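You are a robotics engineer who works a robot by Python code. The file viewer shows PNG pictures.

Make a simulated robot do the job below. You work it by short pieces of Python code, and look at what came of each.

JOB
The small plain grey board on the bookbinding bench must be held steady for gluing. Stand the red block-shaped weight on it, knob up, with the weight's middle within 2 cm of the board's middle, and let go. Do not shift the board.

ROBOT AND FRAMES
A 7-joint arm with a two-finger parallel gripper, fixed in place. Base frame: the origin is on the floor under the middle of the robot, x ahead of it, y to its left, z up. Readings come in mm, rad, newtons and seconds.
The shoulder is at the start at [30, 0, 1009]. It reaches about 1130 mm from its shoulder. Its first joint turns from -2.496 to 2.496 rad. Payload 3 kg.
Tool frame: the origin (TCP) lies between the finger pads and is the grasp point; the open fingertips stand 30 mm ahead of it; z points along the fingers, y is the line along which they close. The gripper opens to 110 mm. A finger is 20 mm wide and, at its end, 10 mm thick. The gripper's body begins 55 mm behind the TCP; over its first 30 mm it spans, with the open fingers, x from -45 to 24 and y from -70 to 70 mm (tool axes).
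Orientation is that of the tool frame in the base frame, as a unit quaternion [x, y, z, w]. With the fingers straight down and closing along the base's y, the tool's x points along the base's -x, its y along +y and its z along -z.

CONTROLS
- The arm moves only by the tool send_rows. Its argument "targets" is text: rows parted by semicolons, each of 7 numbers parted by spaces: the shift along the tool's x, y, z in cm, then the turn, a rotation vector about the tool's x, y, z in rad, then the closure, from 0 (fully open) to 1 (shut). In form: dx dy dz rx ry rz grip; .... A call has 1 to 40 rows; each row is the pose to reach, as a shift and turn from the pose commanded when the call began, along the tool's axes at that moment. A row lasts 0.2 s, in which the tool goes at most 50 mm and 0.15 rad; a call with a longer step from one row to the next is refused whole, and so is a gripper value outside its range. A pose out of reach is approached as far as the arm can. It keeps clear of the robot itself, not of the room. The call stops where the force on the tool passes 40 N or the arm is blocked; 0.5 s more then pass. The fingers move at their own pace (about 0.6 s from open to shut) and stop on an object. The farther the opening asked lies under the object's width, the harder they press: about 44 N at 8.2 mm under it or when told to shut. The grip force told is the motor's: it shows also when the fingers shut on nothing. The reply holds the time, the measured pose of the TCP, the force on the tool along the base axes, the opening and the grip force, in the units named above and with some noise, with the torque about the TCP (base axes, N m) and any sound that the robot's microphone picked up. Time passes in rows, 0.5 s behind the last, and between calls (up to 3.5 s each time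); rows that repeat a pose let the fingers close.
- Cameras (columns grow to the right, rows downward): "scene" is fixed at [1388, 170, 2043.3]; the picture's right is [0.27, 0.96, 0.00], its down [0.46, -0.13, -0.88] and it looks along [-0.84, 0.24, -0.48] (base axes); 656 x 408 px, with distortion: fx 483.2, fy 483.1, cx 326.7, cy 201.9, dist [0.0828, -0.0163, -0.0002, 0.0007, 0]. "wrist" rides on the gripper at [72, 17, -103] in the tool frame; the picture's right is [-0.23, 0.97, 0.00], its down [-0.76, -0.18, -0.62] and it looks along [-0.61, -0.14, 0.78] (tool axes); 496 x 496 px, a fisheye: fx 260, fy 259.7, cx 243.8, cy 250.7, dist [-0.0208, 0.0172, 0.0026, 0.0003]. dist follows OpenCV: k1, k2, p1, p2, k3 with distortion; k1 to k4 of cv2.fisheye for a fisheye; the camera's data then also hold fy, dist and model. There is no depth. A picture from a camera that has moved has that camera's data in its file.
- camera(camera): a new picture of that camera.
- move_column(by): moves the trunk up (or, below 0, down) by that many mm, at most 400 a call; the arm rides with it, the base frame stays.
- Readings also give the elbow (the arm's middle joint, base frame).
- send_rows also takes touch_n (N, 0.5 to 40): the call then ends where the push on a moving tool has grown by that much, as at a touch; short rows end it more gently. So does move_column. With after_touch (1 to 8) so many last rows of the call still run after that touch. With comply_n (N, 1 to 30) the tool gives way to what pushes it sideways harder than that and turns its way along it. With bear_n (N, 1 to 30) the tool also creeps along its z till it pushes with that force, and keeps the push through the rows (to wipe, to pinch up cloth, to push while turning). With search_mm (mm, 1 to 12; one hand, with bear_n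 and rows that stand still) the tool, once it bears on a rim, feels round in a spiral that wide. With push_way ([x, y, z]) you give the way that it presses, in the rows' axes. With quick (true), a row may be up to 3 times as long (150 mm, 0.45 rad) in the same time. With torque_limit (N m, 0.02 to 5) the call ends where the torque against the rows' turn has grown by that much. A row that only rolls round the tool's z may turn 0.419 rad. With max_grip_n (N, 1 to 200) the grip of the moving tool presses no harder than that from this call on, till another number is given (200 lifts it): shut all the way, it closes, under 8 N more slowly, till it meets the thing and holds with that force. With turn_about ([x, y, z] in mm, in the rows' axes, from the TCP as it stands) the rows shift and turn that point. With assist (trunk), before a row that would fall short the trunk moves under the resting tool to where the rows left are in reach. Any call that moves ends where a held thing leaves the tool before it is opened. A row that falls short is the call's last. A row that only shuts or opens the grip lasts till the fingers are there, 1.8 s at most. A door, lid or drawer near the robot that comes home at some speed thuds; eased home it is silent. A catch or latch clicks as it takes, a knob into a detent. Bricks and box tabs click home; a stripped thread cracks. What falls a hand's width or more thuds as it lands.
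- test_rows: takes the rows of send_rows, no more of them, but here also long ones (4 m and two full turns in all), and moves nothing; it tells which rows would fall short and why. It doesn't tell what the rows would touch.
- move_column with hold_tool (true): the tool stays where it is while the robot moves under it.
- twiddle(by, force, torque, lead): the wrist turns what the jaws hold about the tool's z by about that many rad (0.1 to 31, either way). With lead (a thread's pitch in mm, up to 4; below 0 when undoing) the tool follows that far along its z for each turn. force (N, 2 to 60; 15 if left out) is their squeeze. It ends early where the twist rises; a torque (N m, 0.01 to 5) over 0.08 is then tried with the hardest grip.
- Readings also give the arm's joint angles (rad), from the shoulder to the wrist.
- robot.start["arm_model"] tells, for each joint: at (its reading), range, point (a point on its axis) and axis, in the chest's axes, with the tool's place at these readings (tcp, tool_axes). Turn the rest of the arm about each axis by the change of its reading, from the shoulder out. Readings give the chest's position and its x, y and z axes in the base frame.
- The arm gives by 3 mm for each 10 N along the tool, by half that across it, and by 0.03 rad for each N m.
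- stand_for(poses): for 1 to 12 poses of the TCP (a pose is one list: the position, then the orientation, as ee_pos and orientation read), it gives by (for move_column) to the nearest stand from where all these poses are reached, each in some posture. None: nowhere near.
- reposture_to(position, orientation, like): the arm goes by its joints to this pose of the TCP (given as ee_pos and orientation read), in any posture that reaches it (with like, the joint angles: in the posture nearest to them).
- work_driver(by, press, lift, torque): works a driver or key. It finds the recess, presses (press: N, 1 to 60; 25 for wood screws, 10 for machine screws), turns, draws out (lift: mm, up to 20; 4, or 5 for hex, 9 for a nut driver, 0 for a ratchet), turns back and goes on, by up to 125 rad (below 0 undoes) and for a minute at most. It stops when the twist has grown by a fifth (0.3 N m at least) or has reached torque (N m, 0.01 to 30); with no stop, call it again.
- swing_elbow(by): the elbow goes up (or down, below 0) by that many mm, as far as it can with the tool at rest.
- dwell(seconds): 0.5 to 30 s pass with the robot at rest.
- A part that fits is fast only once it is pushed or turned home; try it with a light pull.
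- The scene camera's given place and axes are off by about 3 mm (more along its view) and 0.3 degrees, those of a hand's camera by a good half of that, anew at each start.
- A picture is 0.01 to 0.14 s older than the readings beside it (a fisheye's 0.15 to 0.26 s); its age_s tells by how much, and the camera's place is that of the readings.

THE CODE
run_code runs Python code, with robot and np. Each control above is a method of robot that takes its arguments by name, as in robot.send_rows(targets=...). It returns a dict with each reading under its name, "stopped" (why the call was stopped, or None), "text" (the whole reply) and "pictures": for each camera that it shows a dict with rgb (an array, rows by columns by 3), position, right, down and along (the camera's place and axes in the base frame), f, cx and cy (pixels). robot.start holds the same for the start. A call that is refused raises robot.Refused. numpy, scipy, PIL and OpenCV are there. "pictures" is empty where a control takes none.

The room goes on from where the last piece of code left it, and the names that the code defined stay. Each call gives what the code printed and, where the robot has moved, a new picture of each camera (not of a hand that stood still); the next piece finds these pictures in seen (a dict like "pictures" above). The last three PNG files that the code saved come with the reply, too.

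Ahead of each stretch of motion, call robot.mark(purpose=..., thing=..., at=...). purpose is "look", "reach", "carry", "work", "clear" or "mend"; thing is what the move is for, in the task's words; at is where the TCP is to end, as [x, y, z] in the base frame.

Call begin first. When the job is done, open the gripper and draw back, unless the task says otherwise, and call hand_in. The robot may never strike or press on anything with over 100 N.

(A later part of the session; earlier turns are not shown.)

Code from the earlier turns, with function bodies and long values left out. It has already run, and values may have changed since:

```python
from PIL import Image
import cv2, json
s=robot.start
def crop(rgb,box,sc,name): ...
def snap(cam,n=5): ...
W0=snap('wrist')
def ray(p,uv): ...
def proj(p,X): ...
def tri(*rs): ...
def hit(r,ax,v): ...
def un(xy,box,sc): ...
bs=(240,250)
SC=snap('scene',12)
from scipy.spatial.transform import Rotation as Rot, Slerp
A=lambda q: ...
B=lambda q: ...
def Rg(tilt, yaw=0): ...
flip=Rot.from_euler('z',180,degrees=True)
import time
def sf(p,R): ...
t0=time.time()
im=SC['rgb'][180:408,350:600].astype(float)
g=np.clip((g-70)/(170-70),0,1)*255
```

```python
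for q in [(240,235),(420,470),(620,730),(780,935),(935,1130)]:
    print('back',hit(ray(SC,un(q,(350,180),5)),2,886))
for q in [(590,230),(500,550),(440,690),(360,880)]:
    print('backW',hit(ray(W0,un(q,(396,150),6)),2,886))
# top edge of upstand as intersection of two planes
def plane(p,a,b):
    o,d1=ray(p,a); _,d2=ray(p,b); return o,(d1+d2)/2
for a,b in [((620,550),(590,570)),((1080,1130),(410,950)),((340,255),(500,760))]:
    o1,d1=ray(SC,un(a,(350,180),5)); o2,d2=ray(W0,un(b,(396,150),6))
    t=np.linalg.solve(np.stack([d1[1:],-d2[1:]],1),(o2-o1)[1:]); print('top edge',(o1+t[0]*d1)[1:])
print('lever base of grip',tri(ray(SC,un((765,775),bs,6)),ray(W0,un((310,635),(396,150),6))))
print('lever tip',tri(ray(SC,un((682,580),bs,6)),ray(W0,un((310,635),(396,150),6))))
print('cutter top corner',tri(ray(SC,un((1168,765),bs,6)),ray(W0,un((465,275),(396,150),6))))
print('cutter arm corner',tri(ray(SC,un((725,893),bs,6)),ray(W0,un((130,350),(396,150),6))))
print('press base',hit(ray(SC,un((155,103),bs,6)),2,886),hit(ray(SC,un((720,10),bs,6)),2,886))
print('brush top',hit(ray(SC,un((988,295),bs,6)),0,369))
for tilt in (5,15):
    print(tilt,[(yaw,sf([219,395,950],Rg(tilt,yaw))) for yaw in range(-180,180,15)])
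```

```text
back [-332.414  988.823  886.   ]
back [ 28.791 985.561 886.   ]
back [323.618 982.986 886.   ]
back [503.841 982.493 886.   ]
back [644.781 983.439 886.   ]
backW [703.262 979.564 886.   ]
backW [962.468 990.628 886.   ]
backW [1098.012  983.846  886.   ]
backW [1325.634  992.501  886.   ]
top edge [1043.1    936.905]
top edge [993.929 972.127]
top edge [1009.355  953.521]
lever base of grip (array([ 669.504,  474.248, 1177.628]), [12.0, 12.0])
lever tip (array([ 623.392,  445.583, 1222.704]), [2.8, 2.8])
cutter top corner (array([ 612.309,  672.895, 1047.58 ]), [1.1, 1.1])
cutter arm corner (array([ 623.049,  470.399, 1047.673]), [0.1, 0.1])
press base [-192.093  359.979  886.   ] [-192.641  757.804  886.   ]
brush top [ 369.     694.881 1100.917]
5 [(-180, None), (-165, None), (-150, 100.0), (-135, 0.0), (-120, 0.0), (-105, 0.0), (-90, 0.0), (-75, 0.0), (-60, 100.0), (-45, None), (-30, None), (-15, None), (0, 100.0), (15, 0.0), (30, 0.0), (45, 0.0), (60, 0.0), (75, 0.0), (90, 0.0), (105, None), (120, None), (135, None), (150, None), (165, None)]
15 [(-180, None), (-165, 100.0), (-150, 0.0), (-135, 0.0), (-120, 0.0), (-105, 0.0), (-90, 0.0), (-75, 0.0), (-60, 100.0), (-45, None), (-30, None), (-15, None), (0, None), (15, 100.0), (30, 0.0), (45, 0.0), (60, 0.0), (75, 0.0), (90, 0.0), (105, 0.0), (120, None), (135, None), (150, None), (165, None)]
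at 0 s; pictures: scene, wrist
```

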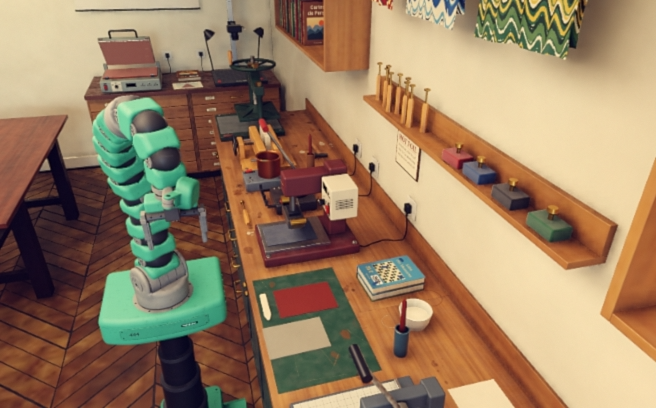

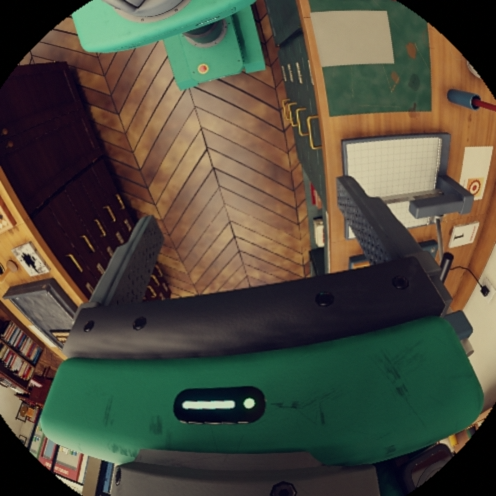

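```python
from scipy.optimize import least_squares
am=s['arm_model']; lim=np.array(am['range']); q0=np.array(am['at'])
def rz(a): c,s_=np.cos(a),np.sin(a); return np.array([[c,-s_,0],[s_,c,0],[0,0,1]])
def ry(a): c,s_=np.cos(a),np.sin(a); return np.array([[c,0,s_],[0,1,0],[-s_,0,c]])
def rx(a): c,s_=np.cos(a),np.sin(a); return np.array([[1,0,0],[0,c,-s_],[0,s_,c]])
def fk(q,chest=(0,0,0)):
    p=np.array([29.7,0,-83.5])+chest; R=rz(-q[0]); pts=[p]
    def go(d):
        nonlocal p; p=p+R[:,2]*d; pts.append(p)
    go(85)
    for i in range(3): R=R@ry(q[1]); go(72)
    for i in range(2): R=R@rx(q[2]); go(72)
    for i in range(4): R=R@ry(q[3]); go(72)
    R=R@rz(q[4]); go(63)
    for d in (72,72,60): R=R@ry(q[5]); go(d)
    R=R@rz(q[6]); go(135)
    return p,R,np.array(pts)
p,R,pts=fk(q0); print(p,'\n',R,'\n',pts)
def ik(P_,R_,chest,qi,w=0.02):
    Rm=R_.as_matrix()
    def f(q):
        p,R,_=fk(q,chest); return np.r_[(p-P_)/100,Rot.from_matrix(R@Rm.T).as_rotvec()*2,w*(q-qi)*np.array([1,3,2,4,1,3,1])]
    r=least_squares(f,np.clip(qi,lim[:,0]+1e-4,lim[:,1]-1e-4),bounds=(lim[:,0],lim[:,1]))
    return r.x,np.linalg.norm(r.fun[:3])*100,np.linalg.norm(r.fun[3:6])/2
CH=np.array([1,0,1191.8])
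rng=np.random.default_rng(0)
for name,P_,R_ in [('grasp',[155,928,1480],Rg(12,0)),('grasp-8',[155,928,1480],Rg(12,-8)),('place-90',[210,395,947],Rg(12,-90)),('place+90',[229,395,947],Rg(12,90))]:
    print(name); out=[]
    for i in range(25):
        q,e,er=ik(np.array(P_,float),R_,CH,rng.uniform(lim[:,0],lim[:,1]),w=0.002)
        if e<1 and er<.01: out.append(q)
    for q in sorted(out,key=lambda q:q[4]): print('  ',q)
```

```text
[356.117  96.547 333.076] 
 [[-1.  0.  0.]
 [ 0.  1.  0.]
 [-0.  0. -1.]] 
 [[ 29.7     0.    -83.5  ]
 [ 29.7     0.      1.5  ]
 [ 28.821  -0.584  73.492]
 [ 27.062  -1.751 145.461]
 [ 24.424  -3.501 217.392]
 [ 26.791 -12.746 288.756]
 [ 34.123 -29.341 358.433]
 [ 57.711 -34.314 426.278]
 [ 95.722 -27.281 487.021]
 [145.204  -8.786 535.944]
 [202.313  19.734 569.249]
 [252.283  44.688 598.39 ]
 [315.376  76.196 583.878]
 [356.08   96.525 528.076]
 [356.092  96.532 468.076]
 [356.117  96.547 333.076]]
grasp
   [-1.213  0.393 -0.11   0.013 -2.819 -0.185 -0.227]
   [-1.248  0.388 -0.088  0.022 -2.803 -0.18  -0.259]
   [-1.445  0.381  0.037  0.035 -2.776 -0.179 -0.39 ]
   [ 1.75  -0.381 -0.003 -0.036 -2.775  0.176  2.779]
   [ 1.481 -0.419 -0.175  0.034  0.339 -0.233 -0.422]
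   [ 1.879 -0.387  0.078 -0.025  0.345 -0.179 -0.272]
   [-1.59   0.395  0.13   0.008  0.348  0.202  2.708]
   [ 1.6   -0.388 -0.099 -0.021  0.355 -0.191 -0.425]
   [ 1.636 -0.385 -0.076 -0.028  0.36  -0.185 -0.414]
   [-1.333  0.382 -0.033  0.034  0.362  0.175  2.816]
   [ 1.67  -0.382 -0.054 -0.032  0.363 -0.181 -0.401]
   [-1.371  0.381 -0.009  0.036  0.365  0.175  2.791]
   [-1.434  0.381  0.031  0.035  0.366  0.178  2.757]
   [-1.403  0.381  0.011  0.036  0.367  0.176  2.773]
grasp-8
   [-1.246  0.383 -0.123  0.027 -0.038  0.172 -3.002]
   [ 1.808 -0.375  0.068 -0.043 -0.027 -0.16   0.086]
   [ 1.727 -0.372  0.017 -0.049 -0.021 -0.155  0.036]
   [ 1.672 -0.372 -0.019 -0.049 -0.018 -0.155  0.001]
   [ 1.626 -0.374 -0.048 -0.047 -0.014 -0.157 -0.029]
   [ 1.489 -0.386 -0.135 -0.021  0.007 -0.175 -0.116]
   [-1.69   0.394  0.159  0.007  0.019  0.185  3.002]
   [-1.69   0.394  0.158  0.007  0.019  0.185  3.002]
   [-1.69   0.394  0.159  0.007  0.019  0.185  3.002]
   [-1.69   0.394  0.159  0.007  0.019  0.185  3.002]
   [-1.744  0.447  0.197 -0.081  0.076  0.251  2.985]
place-90
   [-1.787  0.438 -0.042  0.496 -1.31   0.432  0.15 ]
   [-1.479  0.434 -0.463  0.473 -0.753  0.367 -0.053]
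   [-1.33   0.424 -0.628  0.449 -0.525  0.368 -0.186]
   [-1.33   0.424 -0.628  0.449 -0.525  0.368 -0.186]
   [-1.384  0.428 -0.572  0.458  2.541 -0.365  3.002]
   [-1.384  0.428 -0.572  0.458  2.541 -0.365  3.002]
   [-1.384  0.428 -0.572  0.458  2.541 -0.365  3.002]
   [-1.372  0.427 -0.584  0.456  2.558 -0.366  2.992]
   [-1.33   0.424 -0.628  0.449  2.617 -0.368  2.955]
   [-1.33   0.424 -0.628  0.449  2.617 -0.368  2.955]
place+90
   [ 0.235  0.646 -0.559  0.099 -2.415 -0.629 -2.231]
   [-0.251  0.519 -0.306  0.228 -2.268 -0.603 -2.64 ]
   [-0.042  0.549 -0.43   0.185 -2.251 -0.607 -2.504]
   [-1.13   0.513  0.343  0.224  0.473  0.662  0.323]
   [-0.836  0.501  0.129  0.259  0.587  0.619  0.341]
   [-0.808  0.501  0.107  0.261  0.602  0.617  0.344]
   [-0.8    0.501  0.101  0.261  0.606  0.616  0.344]
   [-0.773  0.5    0.081  0.262  0.62   0.614  0.347]
   [-0.588  0.501 -0.063  0.262  0.724  0.605  0.377]
   [ 0.227  0.642 -0.556  0.102  0.736  0.628  0.902]
   [-0.384  0.509 -0.216  0.247  0.826  0.602  0.44 ]
   [-0.34   0.512 -0.246  0.242  0.844  0.602  0.458]
   [ 0.082  0.581 -0.492  0.151  0.852  0.613  0.745]
   [-0.246  0.519 -0.31   0.227  0.875  0.603  0.504]
   [-0.167  0.528 -0.359  0.213  0.89   0.604  0.55 ]
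at 0 s; pictures: none, as the robot has not moved
```

```python
K=np.array([155,938,1478.])
RG=Rg(12,-18); zt=RG.as_matrix()[:,2]
qg,e,er=ik(K-8*zt,RG,CH,np.array([-1.45,.38,0,.035,-.4,.18,-2.7]),w=.003); print(qg,e,er)
PRE=K-120*zt
qp,e,er=ik(PRE,RG,CH,np.array([-1.45,.25,0,.2,-.4,.1,-2.7]),w=.003); print(PRE,qp,e,er)
for d in (20,40,60,80,100,120,150):
    print(d,*ik(K-d*zt,RG,CH,np.array([-1.45,.25,0,.2,-.4,.1,-2.7]),w=.003))
for t in np.linspace(0,1,11):
    p,R,pts=fk(q0+(qp-q0)*t,CH); print(round(t,1),p,R[:,2],R[:,0],pts[:,2].max().round())
for Y in (700,800,900,980): print(Y,hit(ray(SC,(475,37)),1,Y),hit(ray(SC,(566,59)),1,Y),hit(ray(SC,(452,29)),1,Y))
```

```text
[-1.494  0.399 -0.011  0.007 -0.447  0.204 -2.704] 0.00048450090424772917 1.9280607032302406e-06
[ 118.728  826.367 1502.949] [-1.182  0.212 -0.262  0.231 -0.547  0.093 -2.149] 0.0006816385893464511 9.597094230462024e-06
20 [-1.508  0.362 -0.005  0.064 -0.54   0.17  -2.6  ] 0.0010919722121354792 4.5606860731454855e-06
40 [-1.486  0.322 -0.024  0.122 -0.666  0.141 -2.435] 0.0002014177087500248 4.056349043089086e-06
60 [-1.399  0.291 -0.088  0.161 -0.714  0.127 -2.292] 0.00046288162762982875 6.846860122870245e-06
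80 [-1.304  0.264 -0.159  0.188 -0.687  0.116 -2.204] 0.0006131583796033648 8.455944529835736e-06
100 [-1.231  0.238 -0.217  0.21  -0.626  0.105 -2.161] 0.0006690037822234318 9.26624291706981e-06
120 [-1.182  0.212 -0.262  0.231 -0.547  0.093 -2.149] 0.0006816385893464511 9.597094230462024e-06
150 [-1.149  0.174 -0.306  0.263 -0.416  0.073 -2.175] 0.0006594088211612929 9.400709958428818e-06
0.0 [ 357.117   96.547 1524.876] [ 0.  0. -1.] [-1.  0. -0.] 1790.0
0.1 [ 403.334  145.787 1527.038] [ 0.173 -0.024 -0.985] [-0.938 -0.31  -0.157] 1784.0
0.2 [ 441.437  204.161 1532.517] [ 0.344 -0.024 -0.939] [-0.748 -0.612 -0.258] 1773.0
0.3 [ 468.249  272.459 1540.217] [ 0.501  0.01  -0.865] [-0.449 -0.852 -0.269] 1759.0
0.4 [ 480.371  350.326 1548.479] [ 0.632  0.083 -0.77 ] [-0.087 -0.98  -0.177] 1741.0
0.5 [ 474.502  436.009 1555.271] [ 0.724  0.195 -0.661] [ 0.268 -0.963  0.01 ] 1719.0
0.6 [ 447.844  526.262 1558.439] [ 0.765  0.339 -0.548] [ 0.541 -0.8    0.26 ] 1694.0
0.7 [ 398.55   616.433 1555.991] [ 0.745  0.503 -0.439] [ 0.667 -0.527  0.527] 1665.0
0.8 [ 326.142  700.762 1546.374] [ 0.659  0.67  -0.343] [ 0.614 -0.215  0.759] 1633.0
0.9 [ 231.841  772.866 1528.709] [ 0.508  0.819 -0.265] [0.395 0.052 0.917] 1599.0
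1.0 [ 118.728  826.368 1502.95 ] [ 0.302  0.93  -0.208] [0.064 0.198 0.978] 1570.0
700 [ 536.89   700.    1870.619] [ 781.163  700.    1880.185] [ 447.974  700.    1871.377]
800 [ 376.303  800.    1838.038] [ 666.665  800.    1849.409] [ 270.611  800.    1838.939]
900 [ 215.716  900.    1805.456] [ 552.167  900.    1818.632] [  93.247  900.    1806.501]
980 [  87.246  980.    1779.391] [ 460.569  980.    1794.011] [ -48.643  980.    1780.55 ]
at 0 s; pictures: none, as the robot has not moved
```

```python
robot.mark(purpose='reach',thing='red block-shaped weight',at=[356.5,97.6,1526])
r=robot.move_column(by=102); print(r['text'])
def state(r): return np.array(r['ee_pos']),Rot.from_quat(r['orientation']),np.array(r['joint angles']),np.array(r['chest position'])
def rows(p0,R0,poses):
    out=[]
    for p,R,g in poses:
        d=R0.inv().apply(np.array(p)-p0)/10; rv=(R0.inv()*R).as_rotvec()
        if out and np.linalg.norm(rv-last)>2:
            a=np.linalg.norm(rv); rv=rv/a*(a-2*np.pi)
        last=rv
        out.append(' '.join('%.4f'%v for v in [*d,*rv,g]))
    return '; '.join(out)
def sim(poses,q,ch,every=3):
    for i,(p,R,g) in enumerate(poses):
        q,e,er=ik(np.array(p),R,ch,q,w=.01)
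        if i%every==0 or i==len(poses)-1: print(i,np.round(p),q,round(e,1),round(er,3))
    return q
def steps(p0,R0,poses):
    ps=[p0]+[a[0] for a in poses]; Rs=[R0]+[a[1] for a in poses]
    return max(np.linalg.norm(ps[i+1]-ps[i]) for i in range(len(poses))),max((Rs[i].inv()*Rs[i+1]).magnitude() for i in range(len(poses)))
def ease(n,a=0.15):
    t=(np.arange(n)+.5)/n; v=np.minimum(1,np.minimum(t,1-t)/a); return np.cumsum(v)/v.sum()
def bez(c,t):
    c=[np.array(x,float) for x in c]
    while len(c)>1: c=[c[i]*(1-t)+c[i+1]*t for i in range(len(c)-1)]
    return c[0]
p0,R0,qn,ch=state(r)
RP=Rg(20,-22); PRE=K-125*zt
qp,e,er=ik(PRE,RP,ch,np.array([-1.45,.25,0,.2,-.5,.2,-2.5]),w=.003); print(qp,e)
poses=[]
for t in ease(32):
    R=Rot.from_matrix(fk(qn+(qp-qn)*t,ch)[1])
    poses.append((bez([p0,[400,350,1535],[230,660,1530],PRE],t),R,0.4*t))
print(steps(p0,R0,poses)); sim(poses,qn,ch)
T1=rows(p0,R0,poses); print(robot.test_rows(targets=T1)['text'])
```

```text
clock: 1.8
ee_pos: [357.0, 96.6, 1524.9]
orientation: [0.0, 1.0, 0.001, 0.0]
wrist_force: [-0.4, -1.1, 0.1]
wrist_torque: [0.01, 0.0, -0.01]
grip_width: 110.1
grip_force: 0.0
joint angles: [-0.585, -0.014, 0.126, 0.279, -0.283, 0.684, 0.463]
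elbow: [143.9, -10.7, 1730.7]
trunk travel left (down, up): [-489.0, 1.0]
chest position: [-0.9, -0.8, 1195.0]
chest axes: [[1.0, 0.0, -0.0003], [0.0, 1.0, 0.0001], [0.0003, -0.0001, 1.0]]
[-1.457  0.232 -0.083  0.208 -0.625  0.179 -2.329] 0.00020422174436621676
(np.float64(30.781824611691402), 0.1629362704903181)
0 [ 357.  100. 1525.] [-0.591 -0.014  0.126  0.282 -0.284  0.678  0.459] 0.0 0.0
3 [ 363.  144. 1527.] [-0.691 -0.009  0.106  0.284 -0.292  0.652  0.358] 0.0 0.0
6 [ 362.  229. 1529.] [-0.87   0.005  0.067  0.286 -0.321  0.606  0.151] 0.0 0.0
9 [ 349.  318. 1530.] [-1.038  0.026  0.029  0.284 -0.369  0.562 -0.083] 0.0 0.0
12 [ 326.  407. 1529.] [-1.182  0.054 -0.004  0.277 -0.43   0.519 -0.344] 0.0 0.0
15 [ 296.  494. 1528.] [-1.298  0.086 -0.031  0.266 -0.5    0.475 -0.631] 0.0 0.0
18 [ 259.  577. 1525.] [-1.387  0.12  -0.049  0.254 -0.575  0.426 -0.943] 0.0 0.0
21 [ 219.  656. 1521.] [-1.45   0.153 -0.059  0.242 -0.648  0.369 -1.278] 0.0 0.0
24 [ 178.  728. 1515.] [-1.494  0.185 -0.059  0.231 -0.712  0.301 -1.639] 0.0 0.0
27 [ 139.  790. 1509.] [-1.527  0.215 -0.043  0.219 -0.749  0.225 -2.036] 0.0 0.0
30 [ 119.  820. 1504.] [-1.548  0.231 -0.023  0.212 -0.741  0.183 -2.287] 0.0 0.0
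31 [ 117.  822. 1504.] [-1.55   0.232 -0.021  0.211 -0.739  0.18  -2.306] 0.0 0.0
every row is in reach
at 2 s; pictures: scene, wrist
```

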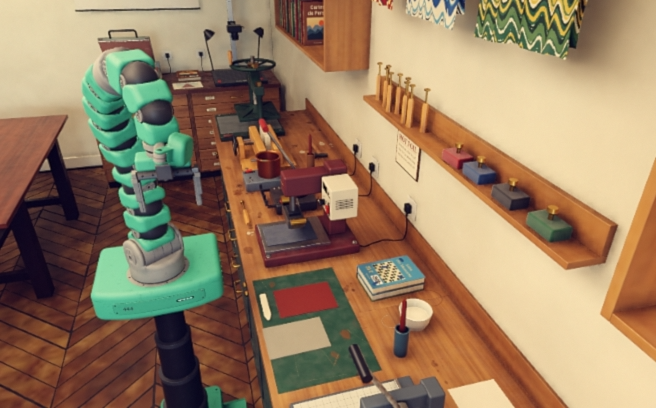

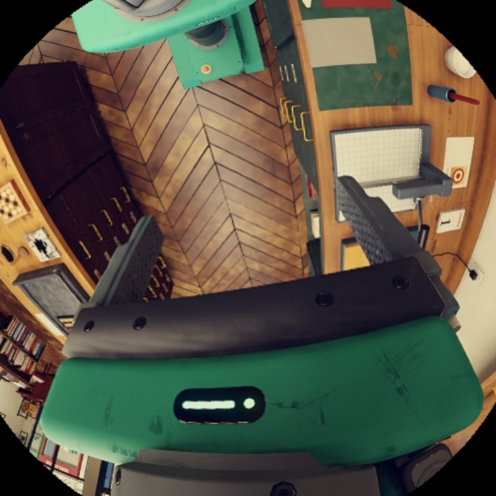

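```python
W1=snap('wrist')
poses=[]
for t in ease(37):
    R=Rot.from_matrix(fk(qn+(qp-qn)*t,ch)[1])
    poses.append((bez([p0,[400,350,1535],[230,660,1530],PRE],t),R,0.45*t))
print(steps(p0,R0,poses))
T1=rows(p0,R0,poses); print(T1.split('; ')[-8:]); tr=robot.test_rows(targets=T1)['text']; print(tr)
if 'every row is in reach' in tr:
    robot.mark(purpose='reach',thing='red block-shaped weight',at=[float(v) for v in PRE])
    r=robot.send_rows(targets=T1); print(r['text'])
```

```text
(np.float64(26.600967391660674), 0.14080239428070743)
['19.1730 65.2133 1.2830 1.4917 -1.1859 -3.0117 0.3894', '20.3406 67.0619 1.4877 1.6342 -1.2476 -3.0683 0.4036', '21.4801 68.8179 1.7026 1.7880 -1.3125 -3.1094 0.4178', '22.3960 70.1957 1.8874 1.9238 -1.3684 -3.1299 0.4294', '23.0961 71.2292 2.0368 2.0359 -1.4138 -3.1363 0.4384', '23.5889 71.9464 2.1465 2.1195 -1.4472 -3.1351 0.4448', '23.8814 72.3681 2.2136 2.1712 -1.4677 -3.1318 0.4487', '23.9783 72.5073 2.2361 2.1887 -1.4746 -3.1303 0.4500']
every row is in reach
clock: 9.6
ee_pos: [116.8, 822.6, 1503.8]
orientation: [0.68, 0.459, 0.474, -0.32]
wrist_force: [-0.7, 0.1, -0.1]
wrist_torque: [0.02, 0.01, 0.0]
grip_width: 61.2
grip_force: 0.0
joint angles: [-1.382, 0.232, -0.133, 0.197, -0.517, 0.187, -2.367]
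elbow: [20.8, 379.8, 1580.6]
joints allow a turn about the tool's z of: [5.411, -0.698]
trunk travel left (down, up): [-489.0, 1.0]
chest position: [-1.2, -0.7, 1195.2]
chest axes: [[1.0, 0.0, 0.0], [0.0, 1.0, 0.0], [0.0, 0.0, 1.0]]
at 10 s; pictures: scene, wrist
```

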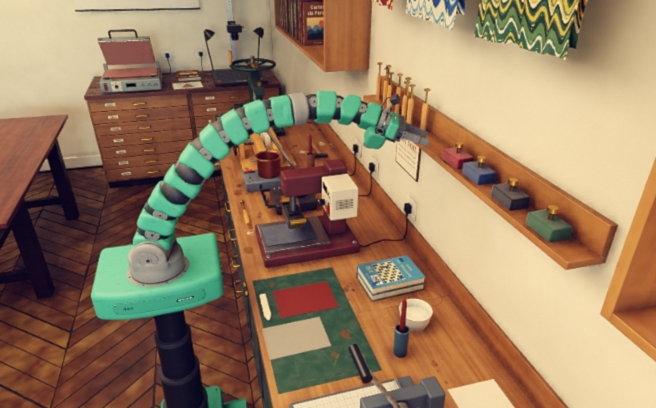

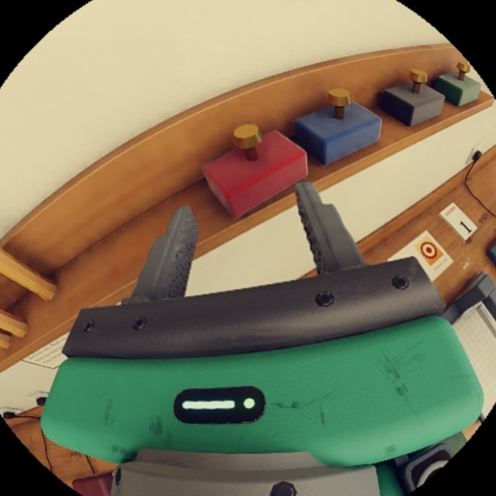

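```python
W2=snap('wrist',6); S2=snap('scene',10)
crop(W2['rgb'],(190,105,320,230),8,'a.png')
crop(S2['rgb'],(320,75,480,180),8,'b.png')
crop(W2['rgb'],(285,50,490,175),6,'c.png')
p1,R1,qn,ch=state(r)
```

```text
at 10 s; pictures: a.png, b.png, c.png
```

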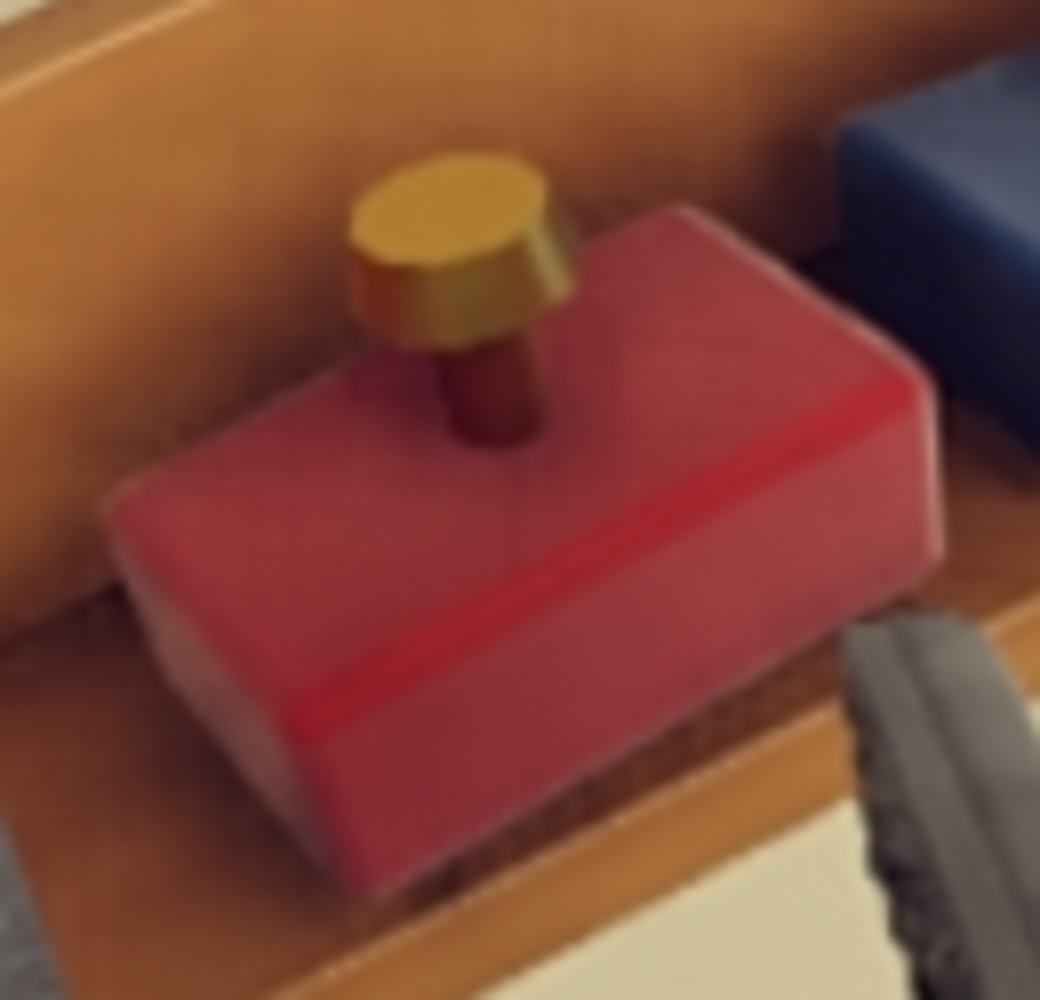

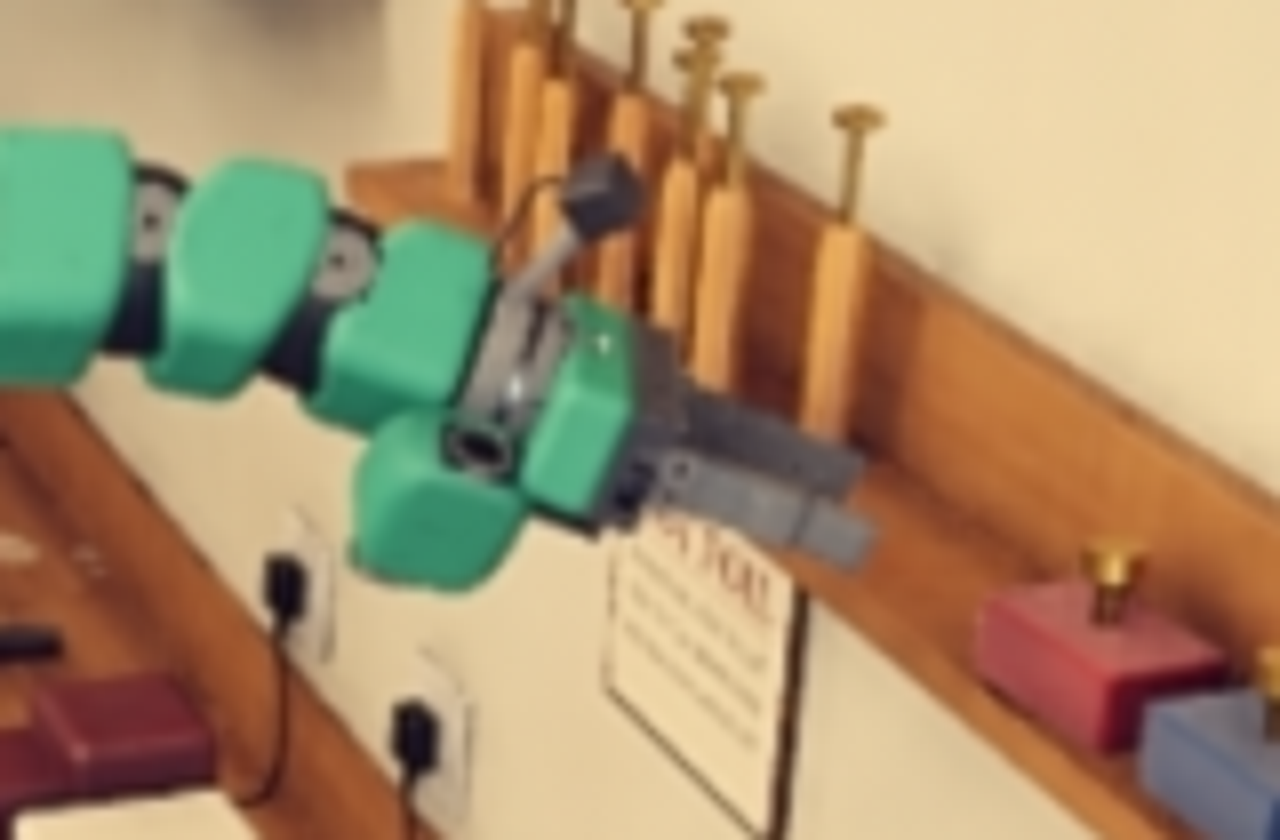

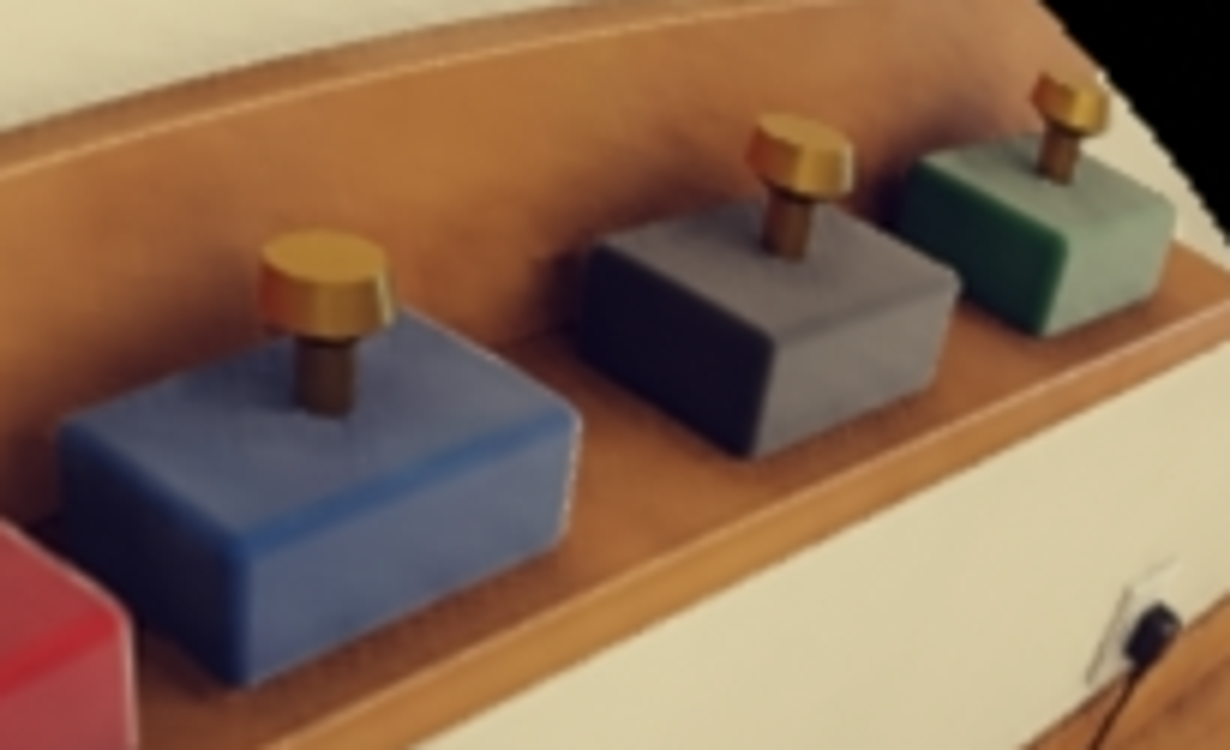

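```python
WA=lambda q: ray(W2,un(q,(190,105),8)); WC=lambda q: ray(W2,un(q,(285,50),6))
for n,a,b in [('knobtop',A((388,138)),WA((449,208))),('stem base',A((375,278)),WA((497,418))),('top FR',A((380,398)),WA((925,378))),('bot FR',A((365,555)),WA((942,560))),('top FL',A((130,232)),WA((300,725))),('bot FL',A((110,370)),WA((370,905))),('top BR',A((618,355)),WA((683,200))),
  ('blue knob',A((745,358)),WC((324,255))),('green knob',B((420,135)),WC((1074,85))),('green top FL',B((152,190)),WC((1065,237)))]:
    print(n,*tri(a,b))
from PIL import ImageDraw
def overlay(pic,p,R,box,sc,name,boxes):
    im=Image.fromarray(pic['rgb']).crop(box); im=im.resize((im.width*sc,im.height*sc),Image.BICUBIC); d=ImageDraw.Draw(im)
    for (lo,hi,col) in boxes:
        c=np.array([[x,y,z] for x in(lo[0],hi[0]) for y in(lo[1],hi[1]) for z in(lo[2],hi[2])],float)
        uv=(proj(pic,p+R.apply(c))-box[:2]+.5)*sc-.5
        for i in range(8):
            for b in(1,2,4):
                if not i&b: d.line([tuple(uv[i]),tuple(uv[i|b])],fill=col,width=1)
    im.save(name)
bx=[((-45,-70,-85),(24,70,-55),'red'),((0,0,-200),(0,0,30),'yellow'),((71,16,-104),(73,18,-102),'cyan')]
ps,Rs=np.array(s['ee_pos']),Rot.from_quat(s['orientation'])
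overlay(SC,ps,Rs,(125,150,225,250),10,'a.png',bx)
overlay(S2,p1,R1,(345,80,445,160),11,'b.png',bx)
```

```text
knobtop [ 167.594  928.761 1489.312] [0.8, 0.8]
stem base [ 167.202  930.058 1459.887] [1.5, 1.5]
top FR [ 211.039  907.849 1456.755] [0.7, 0.7]
bot FR [ 212.762  908.675 1425.591] [0.4, 0.4]
top FL [ 128.47   899.872 1458.419] [0.4, 0.4]
bot FL [ 128.272  899.215 1429.063] [0.7, 0.7]
top BR [ 208.825  957.564 1457.798] [1.4, 1.4]
blue knob [ 277.78   937.17  1488.426] [1.2, 1.2]
green knob [ 576.276  939.249 1486.331] [1.7, 1.7]
green top FL [ 535.075  913.379 1455.332] [0.5, 0.5]
at 10 s; pictures: a.png, b.png
```

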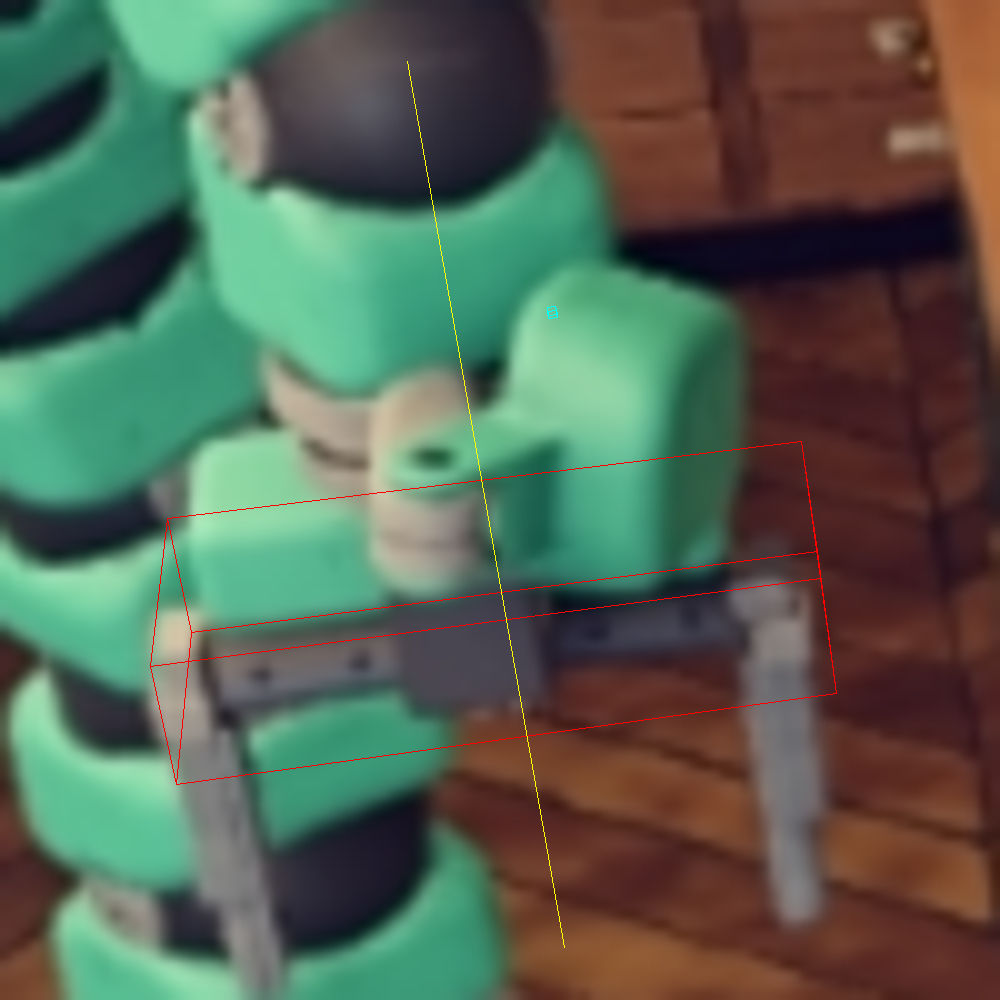

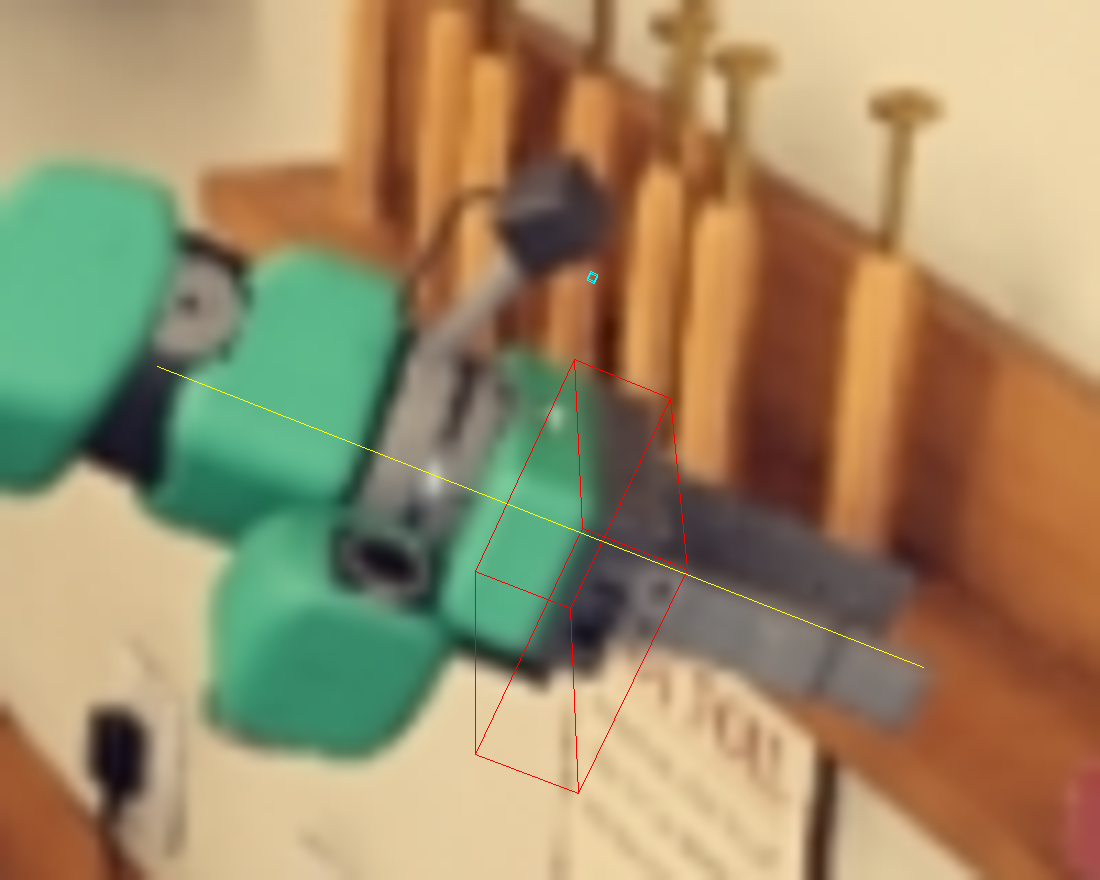

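```python
from matplotlib.path import Path
```

```text
Traceback (most recent call last):
  File "code14", line 2, in <module>
    from matplotlib.path import Path
ModuleNotFoundError: No module named 'matplotlib'
at 10 s; pictures: none, as the robot has not moved
```

```python
def inside(uv,poly,box,sc):
    m=np.zeros((1300,1300),np.uint8); cv2.fillPoly(m,[np.array(poly,np.int32)],1)
    ij=np.clip(np.round((uv-box+.5)*sc-.5).astype(int),0,1299); return m[ij[:,1],ij[:,0]]>0
G=np.array(np.meshgrid(np.arange(-140,-20,2.),np.arange(-50,90,2.),np.arange(-200,-60,2.))).reshape(3,-1).T
m1=inside(proj(SC,ps+Rs.apply(G)),[(590,262),(660,275),(735,305),(748,400),(730,560),(660,600),(510,600),(495,495),(400,490),(392,450),(505,400),(515,320)],np.array((125,150)),10)
m2=inside(proj(S2,p1+R1.apply(G)),[(240,530),(210,620),(205,715),(255,755),(370,762),(420,710),(450,645),(420,560),(320,505)],np.array((345,80)),11)
H=G[m1&m2]; print(H.min(0),H.max(0))
for y in range(-30,70,10):
    h=H[H[:,1]==y]
    if len(h): print(y,h.min(0),h.max(0),[ (t,round(float((h[:,0]*np.cos(np.radians(t))-h[:,2]*np.sin(np.radians(t))).min()))) for t in (10,15,20,25)])
def toolray(pic,uv,p,R):
    o,d=ray(pic,uv); return R.inv().apply(o-p),R.inv().apply(d)
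print(toolray(SC,un((600,450),(125,150),10),ps,Rs)[1],toolray(S2,un((300,700),(345,80),11),p1,R1)[1])
print('tip',tri(toolray(SC,un((800,918),(125,150),10),ps+np.array([0,24.5,0]),Rs),toolray(S2,un((917,703),(345,80),11),p1,R1)))
K=np.array([167.6,929,1484.])
for off in (0,10,18):
    for tilt in (12,16,20,24,28):
        o=[]
        for yaw in (-9,-18):
            R=Rg(tilt,yaw); q,e,er=ik(K-off*R.as_matrix()[:,2],R,ch,qn,w=.002); o.append((round(e,1),round(er,3)))
        print(off,tilt,o,q)
```

```text
[ -92.  -14. -162.] [-22.  60. -94.]
-10 [ -88.  -10. -150.] [ -26.  -10. -112.] [(10, -62), (15, -48), (20, -34), (25, -20)]
0 [ -92.    0. -150.] [ -24.    0. -110.] [(10, -66), (15, -52), (20, -38), (25, -23)]
10 [ -90.   10. -152.] [-22.  10. -96.] [(10, -66), (15, -54), (20, -41), (25, -29)]
20 [ -86.   20. -160.] [-22.  20. -98.] [(10, -62), (15, -50), (20, -37), (25, -26)]
30 [ -82.   30. -162.] [-22.  30. -98.] [(10, -58), (15, -46), (20, -33), (25, -22)]
40 [ -80.   40. -162.] [ -22.   40. -100.] [(10, -55), (15, -42), (20, -29), (25, -18)]
50 [ -74.   50. -162.] [ -22.   50. -102.] [(10, -50), (15, -37), (20, -25), (25, -14)]
60 [ -70.   60. -158.] [ -22.   60. -122.] [(10, -44), (15, -31), (20, -17), (25, -3)]
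[ 0.893 -0.041  0.448] [-0.35  -0.929  0.119]
tip (array([-1.942, 29.119, 28.003]), [2.1, 2.1])
0 12 [(np.float64(0.0), np.float64(0.0)), (np.float64(0.0), np.float64(0.0))] [-1.428  0.405 -0.037 -0.003 -0.398  0.209 -2.736]
0 16 [(np.float64(4.2), np.float64(0.021)), (np.float64(4.3), np.float64(0.016))] [-1.471  0.433 -0.009 -0.06  -0.302  0.269 -2.864]
0 20 [(np.float64(10.0), np.float64(0.049)), (np.float64(10.5), np.float64(0.042))] [-1.468  0.429 -0.008 -0.062 -0.268  0.288 -2.89 ]
0 24 [(np.float64(16.1), np.float64(0.078)), (np.float64(16.9), np.float64(0.07))] [-1.465  0.426 -0.008 -0.063 -0.24   0.306 -2.912]
0 28 [(np.float64(22.3), np.float64(0.108)), (np.float64(23.2), np.float64(0.1))] [-1.462  0.423 -0.008 -0.065 -0.216  0.324 -2.928]
10 12 [(np.float64(0.0), np.float64(0.0)), (np.float64(0.0), np.float64(0.0))] [-1.394  0.371 -0.061  0.048 -0.46   0.179 -2.634]
10 16 [(np.float64(0.6), np.float64(0.003)), (np.float64(0.0), np.float64(0.0))] [-1.45   0.411 -0.024 -0.03  -0.324  0.259 -2.824]
10 20 [(np.float64(6.2), np.float64(0.033)), (np.float64(6.2), np.float64(0.025))] [-1.472  0.425 -0.009 -0.062 -0.271  0.299 -2.89 ]
10 24 [(np.float64(12.4), np.float64(0.063)), (np.float64(12.9), np.float64(0.055))] [-1.468  0.421 -0.008 -0.064 -0.242  0.317 -2.912]
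10 28 [(np.float64(18.9), np.float64(0.096)), (np.float64(19.6), np.float64(0.087))] [-1.465  0.418 -0.008 -0.066 -0.218  0.333 -2.928]
18 12 [(np.float64(0.0), np.float64(0.0)), (np.float64(0.0), np.float64(0.0))] [-1.379  0.352 -0.072  0.076 -0.497  0.164 -2.571]
18 16 [(np.float64(0.0), np.float64(0.0)), (np.float64(0.0), np.float64(0.0))] [-1.413  0.376 -0.049  0.023 -0.361  0.226 -2.746]
18 20 [(np.float64(3.4), np.float64(0.02)), (np.float64(2.8), np.float64(0.012))] [-1.475  0.421 -0.009 -0.063 -0.273  0.308 -2.89 ]
18 24 [(np.float64(9.7), np.float64(0.052)), (np.float64(9.9), np.float64(0.043))] [-1.471  0.418 -0.009 -0.064 -0.244  0.325 -2.912]
18 28 [(np.float64(16.4), np.float64(0.086)), (np.float64(16.9), np.float64(0.077))] [-1.468  0.415 -0.008 -0.066 -0.219  0.341 -2.928]
at 10 s; pictures: none, as the robot has not moved
```

```python
RG=Rg(15,-18); zt=RG.as_matrix()[:,2]
PG=K-13*zt+np.array([0,0,2.5]); print(PG)
sl=Slerp([0,1],Rot.concatenate([RP,RG]))
poses=[(PRE+(PG-PRE)*t,sl(min(1,t*1.2)),0.45+0.13*t) for t in ease(9,.3)]
print(steps(PRE,RP,poses)); sim(poses,qn,ch)
T2=rows(PRE,RP,poses)
tr=robot.test_rows(targets=rows(PRE,RP,poses+[(PG+[0,-1,6],RG,1),(PG+[-2,-7,14],RG,1),(PG+[-7,-25,22],RG,1)]))['text']; print(tr)
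if 'every row is in reach' in tr:
    robot.mark(purpose='reach',thing='red block-shaped weight',at=[float(v) for v in PG])
    r=robot.send_rows(targets=T2); print(r['text'])
    W3=snap('wrist'); S3=snap('scene')
    crop(W3['rgb'],(150,120,350,320),5,'a.png'); crop(S3['rgb'],(390,100,510,200),9,'b.png')
```

```text
[ 163.72   917.058 1489.865]
(np.float64(16.896984777583747), 0.021172122591649325)
0 [ 119.  825. 1504.] [-1.373  0.234 -0.135  0.2   -0.522  0.18  -2.358] 0.0 0.0
3 [ 137.  862. 1498.] [-1.375  0.279 -0.105  0.154 -0.515  0.174 -2.453] 0.0 0.0
6 [ 158.  906. 1492.] [-1.404  0.35  -0.058  0.064 -0.416  0.194 -2.665] 0.0 0.0
8 [ 164.  917. 1490.] [-1.43   0.386 -0.038  0.011 -0.365  0.226 -2.759] 0.0 0.0
every row is in reach
clock: 12.5
ee_pos: [163.8, 917.4, 1490.7]
orientation: [0.641, 0.466, 0.493, -0.358]
wrist_force: [0.3, 0.5, -0.6]
wrist_torque: [0.0, 0.02, 0.0]
grip_width: 47.0
grip_force: 0.0
joint angles: [-1.449, 0.387, -0.028, 0.003, -0.361, 0.232, -2.777]
elbow: [68.6, 473.6, 1483.5]
joints allow a turn about the tool's z of: [5.934, -0.175]
trunk travel left (down, up): [-489.0, 1.0]
chest position: [-1.1, -0.5, 1195.1]
chest axes: [[1.0, 0.0, -0.0001], [0.0, 1.0, -0.0001], [0.0001, 0.0001, 1.0]]
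at 13 s; pictures: scene, wrist, a.png, b.png
```

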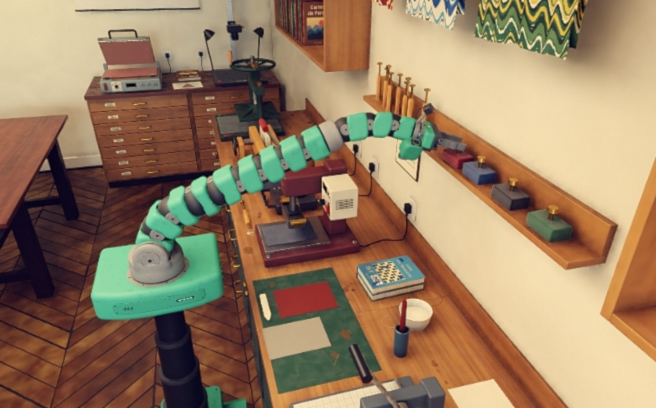

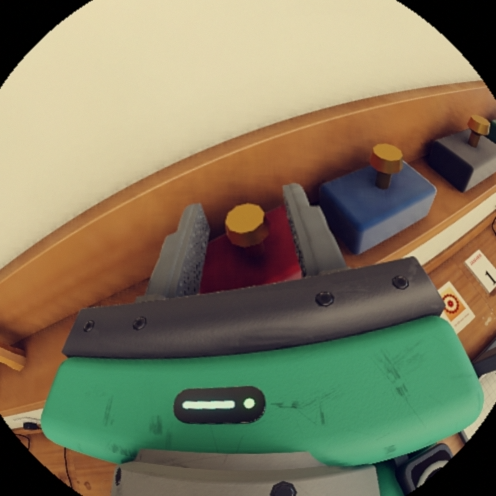

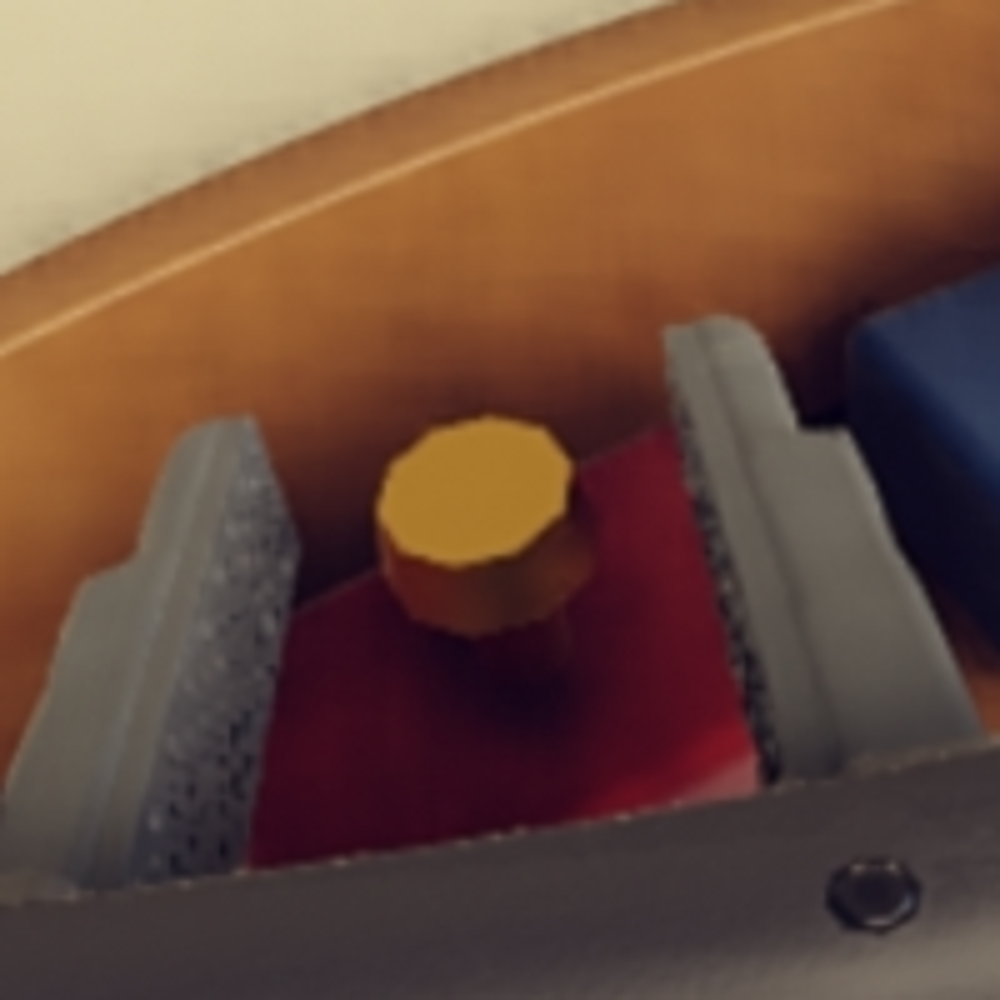

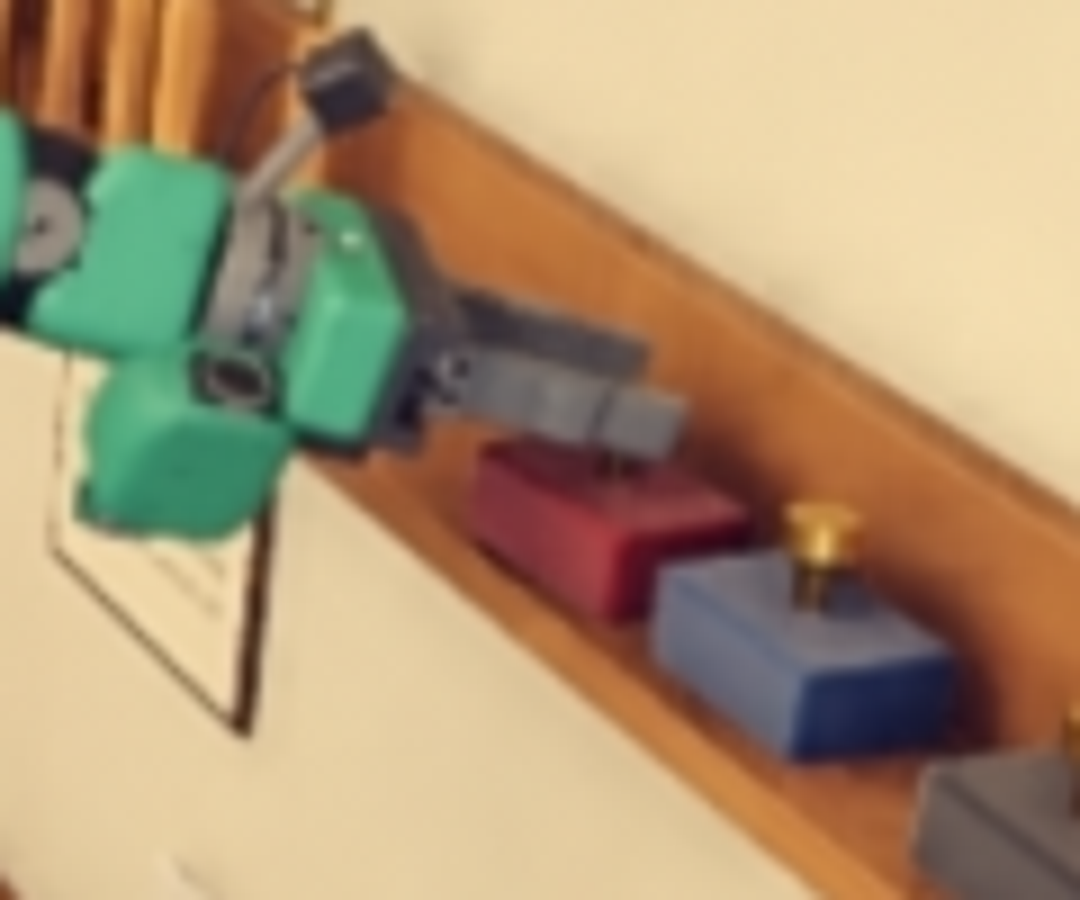

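```python
p3,R3,qn,ch=state(r)
WB=lambda q: ray(W3,un(q,(150,120),5))
kt,e=tri(WB((475,492)),WA((449,208)),A((388,138))); print(kt,e,R3.inv().apply(kt-p3))
kt2,e=tri(WB((475,492)),WA((449,208))); print(kt2,e,R3.inv().apply(kt2-p3))
for c in [(10,-23.5,30),(-10,-23.5,30),(10,23.5,30),(-10,23.5,30)]:
    print(c,(proj(W3,p3+R3.apply(c))-(150,120)+.5)*5)
```

```text
[ 168.199  929.146 1489.793] [1.5, 1.5, 0.5] [ 2.343  0.556 12.343]
[ 170.339  936.96  1483.195] [0.3, 0.3] [-1.952  0.174 21.86 ]
(10, -23.5, 30) [[257.027 413.319]]
(-10, -23.5, 30) [[306.763 550.435]]
(10, 23.5, 30) [[656.36 329.77]]
(-10, 23.5, 30) [[681.583 477.436]]
at 13 s; pictures: none, as the robot has not moved
```

```python
def topface(pic,seed,z,half=32,sc=8,tol=17):
    u,v=int(seed[0]),int(seed[1]); box=(u-half,v-half)
    im=cv2.resize(pic['rgb'][v-half:v+half,u-half:u+half],None,fx=sc,fy=sc,interpolation=cv2.INTER_CUBIC)
    return im,box
outs=[]
for pic in (W2,W3):
    xs,ys=np.meshgrid(np.arange(-25,25,.1)+168,-np.arange(-25,25,.1)+929)
    uv=proj(pic,np.stack([xs.ravel(),ys.ravel(),np.full(xs.size,1489.5)],1)).reshape(*xs.shape,2).astype(np.float32)
    o=cv2.remap(pic['rgb'],uv[...,0],uv[...,1],cv2.INTER_CUBIC); cv2.circle(o,(250,250),105,(0,255,255),1); outs.append(o)
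    print(pic['position'],np.linalg.norm(pic['position']-kt))
Image.fromarray(np.hstack(outs)).save('a.png')
crop(W3['rgb'],(310,100,496,260),6,'b.png')
```

```text
[ 104.9  749.8 1606.9] 223.35134542254792
[ 154.3  835.2 1588.2] 136.7589929534717
at 13 s; pictures: a.png, b.png
```

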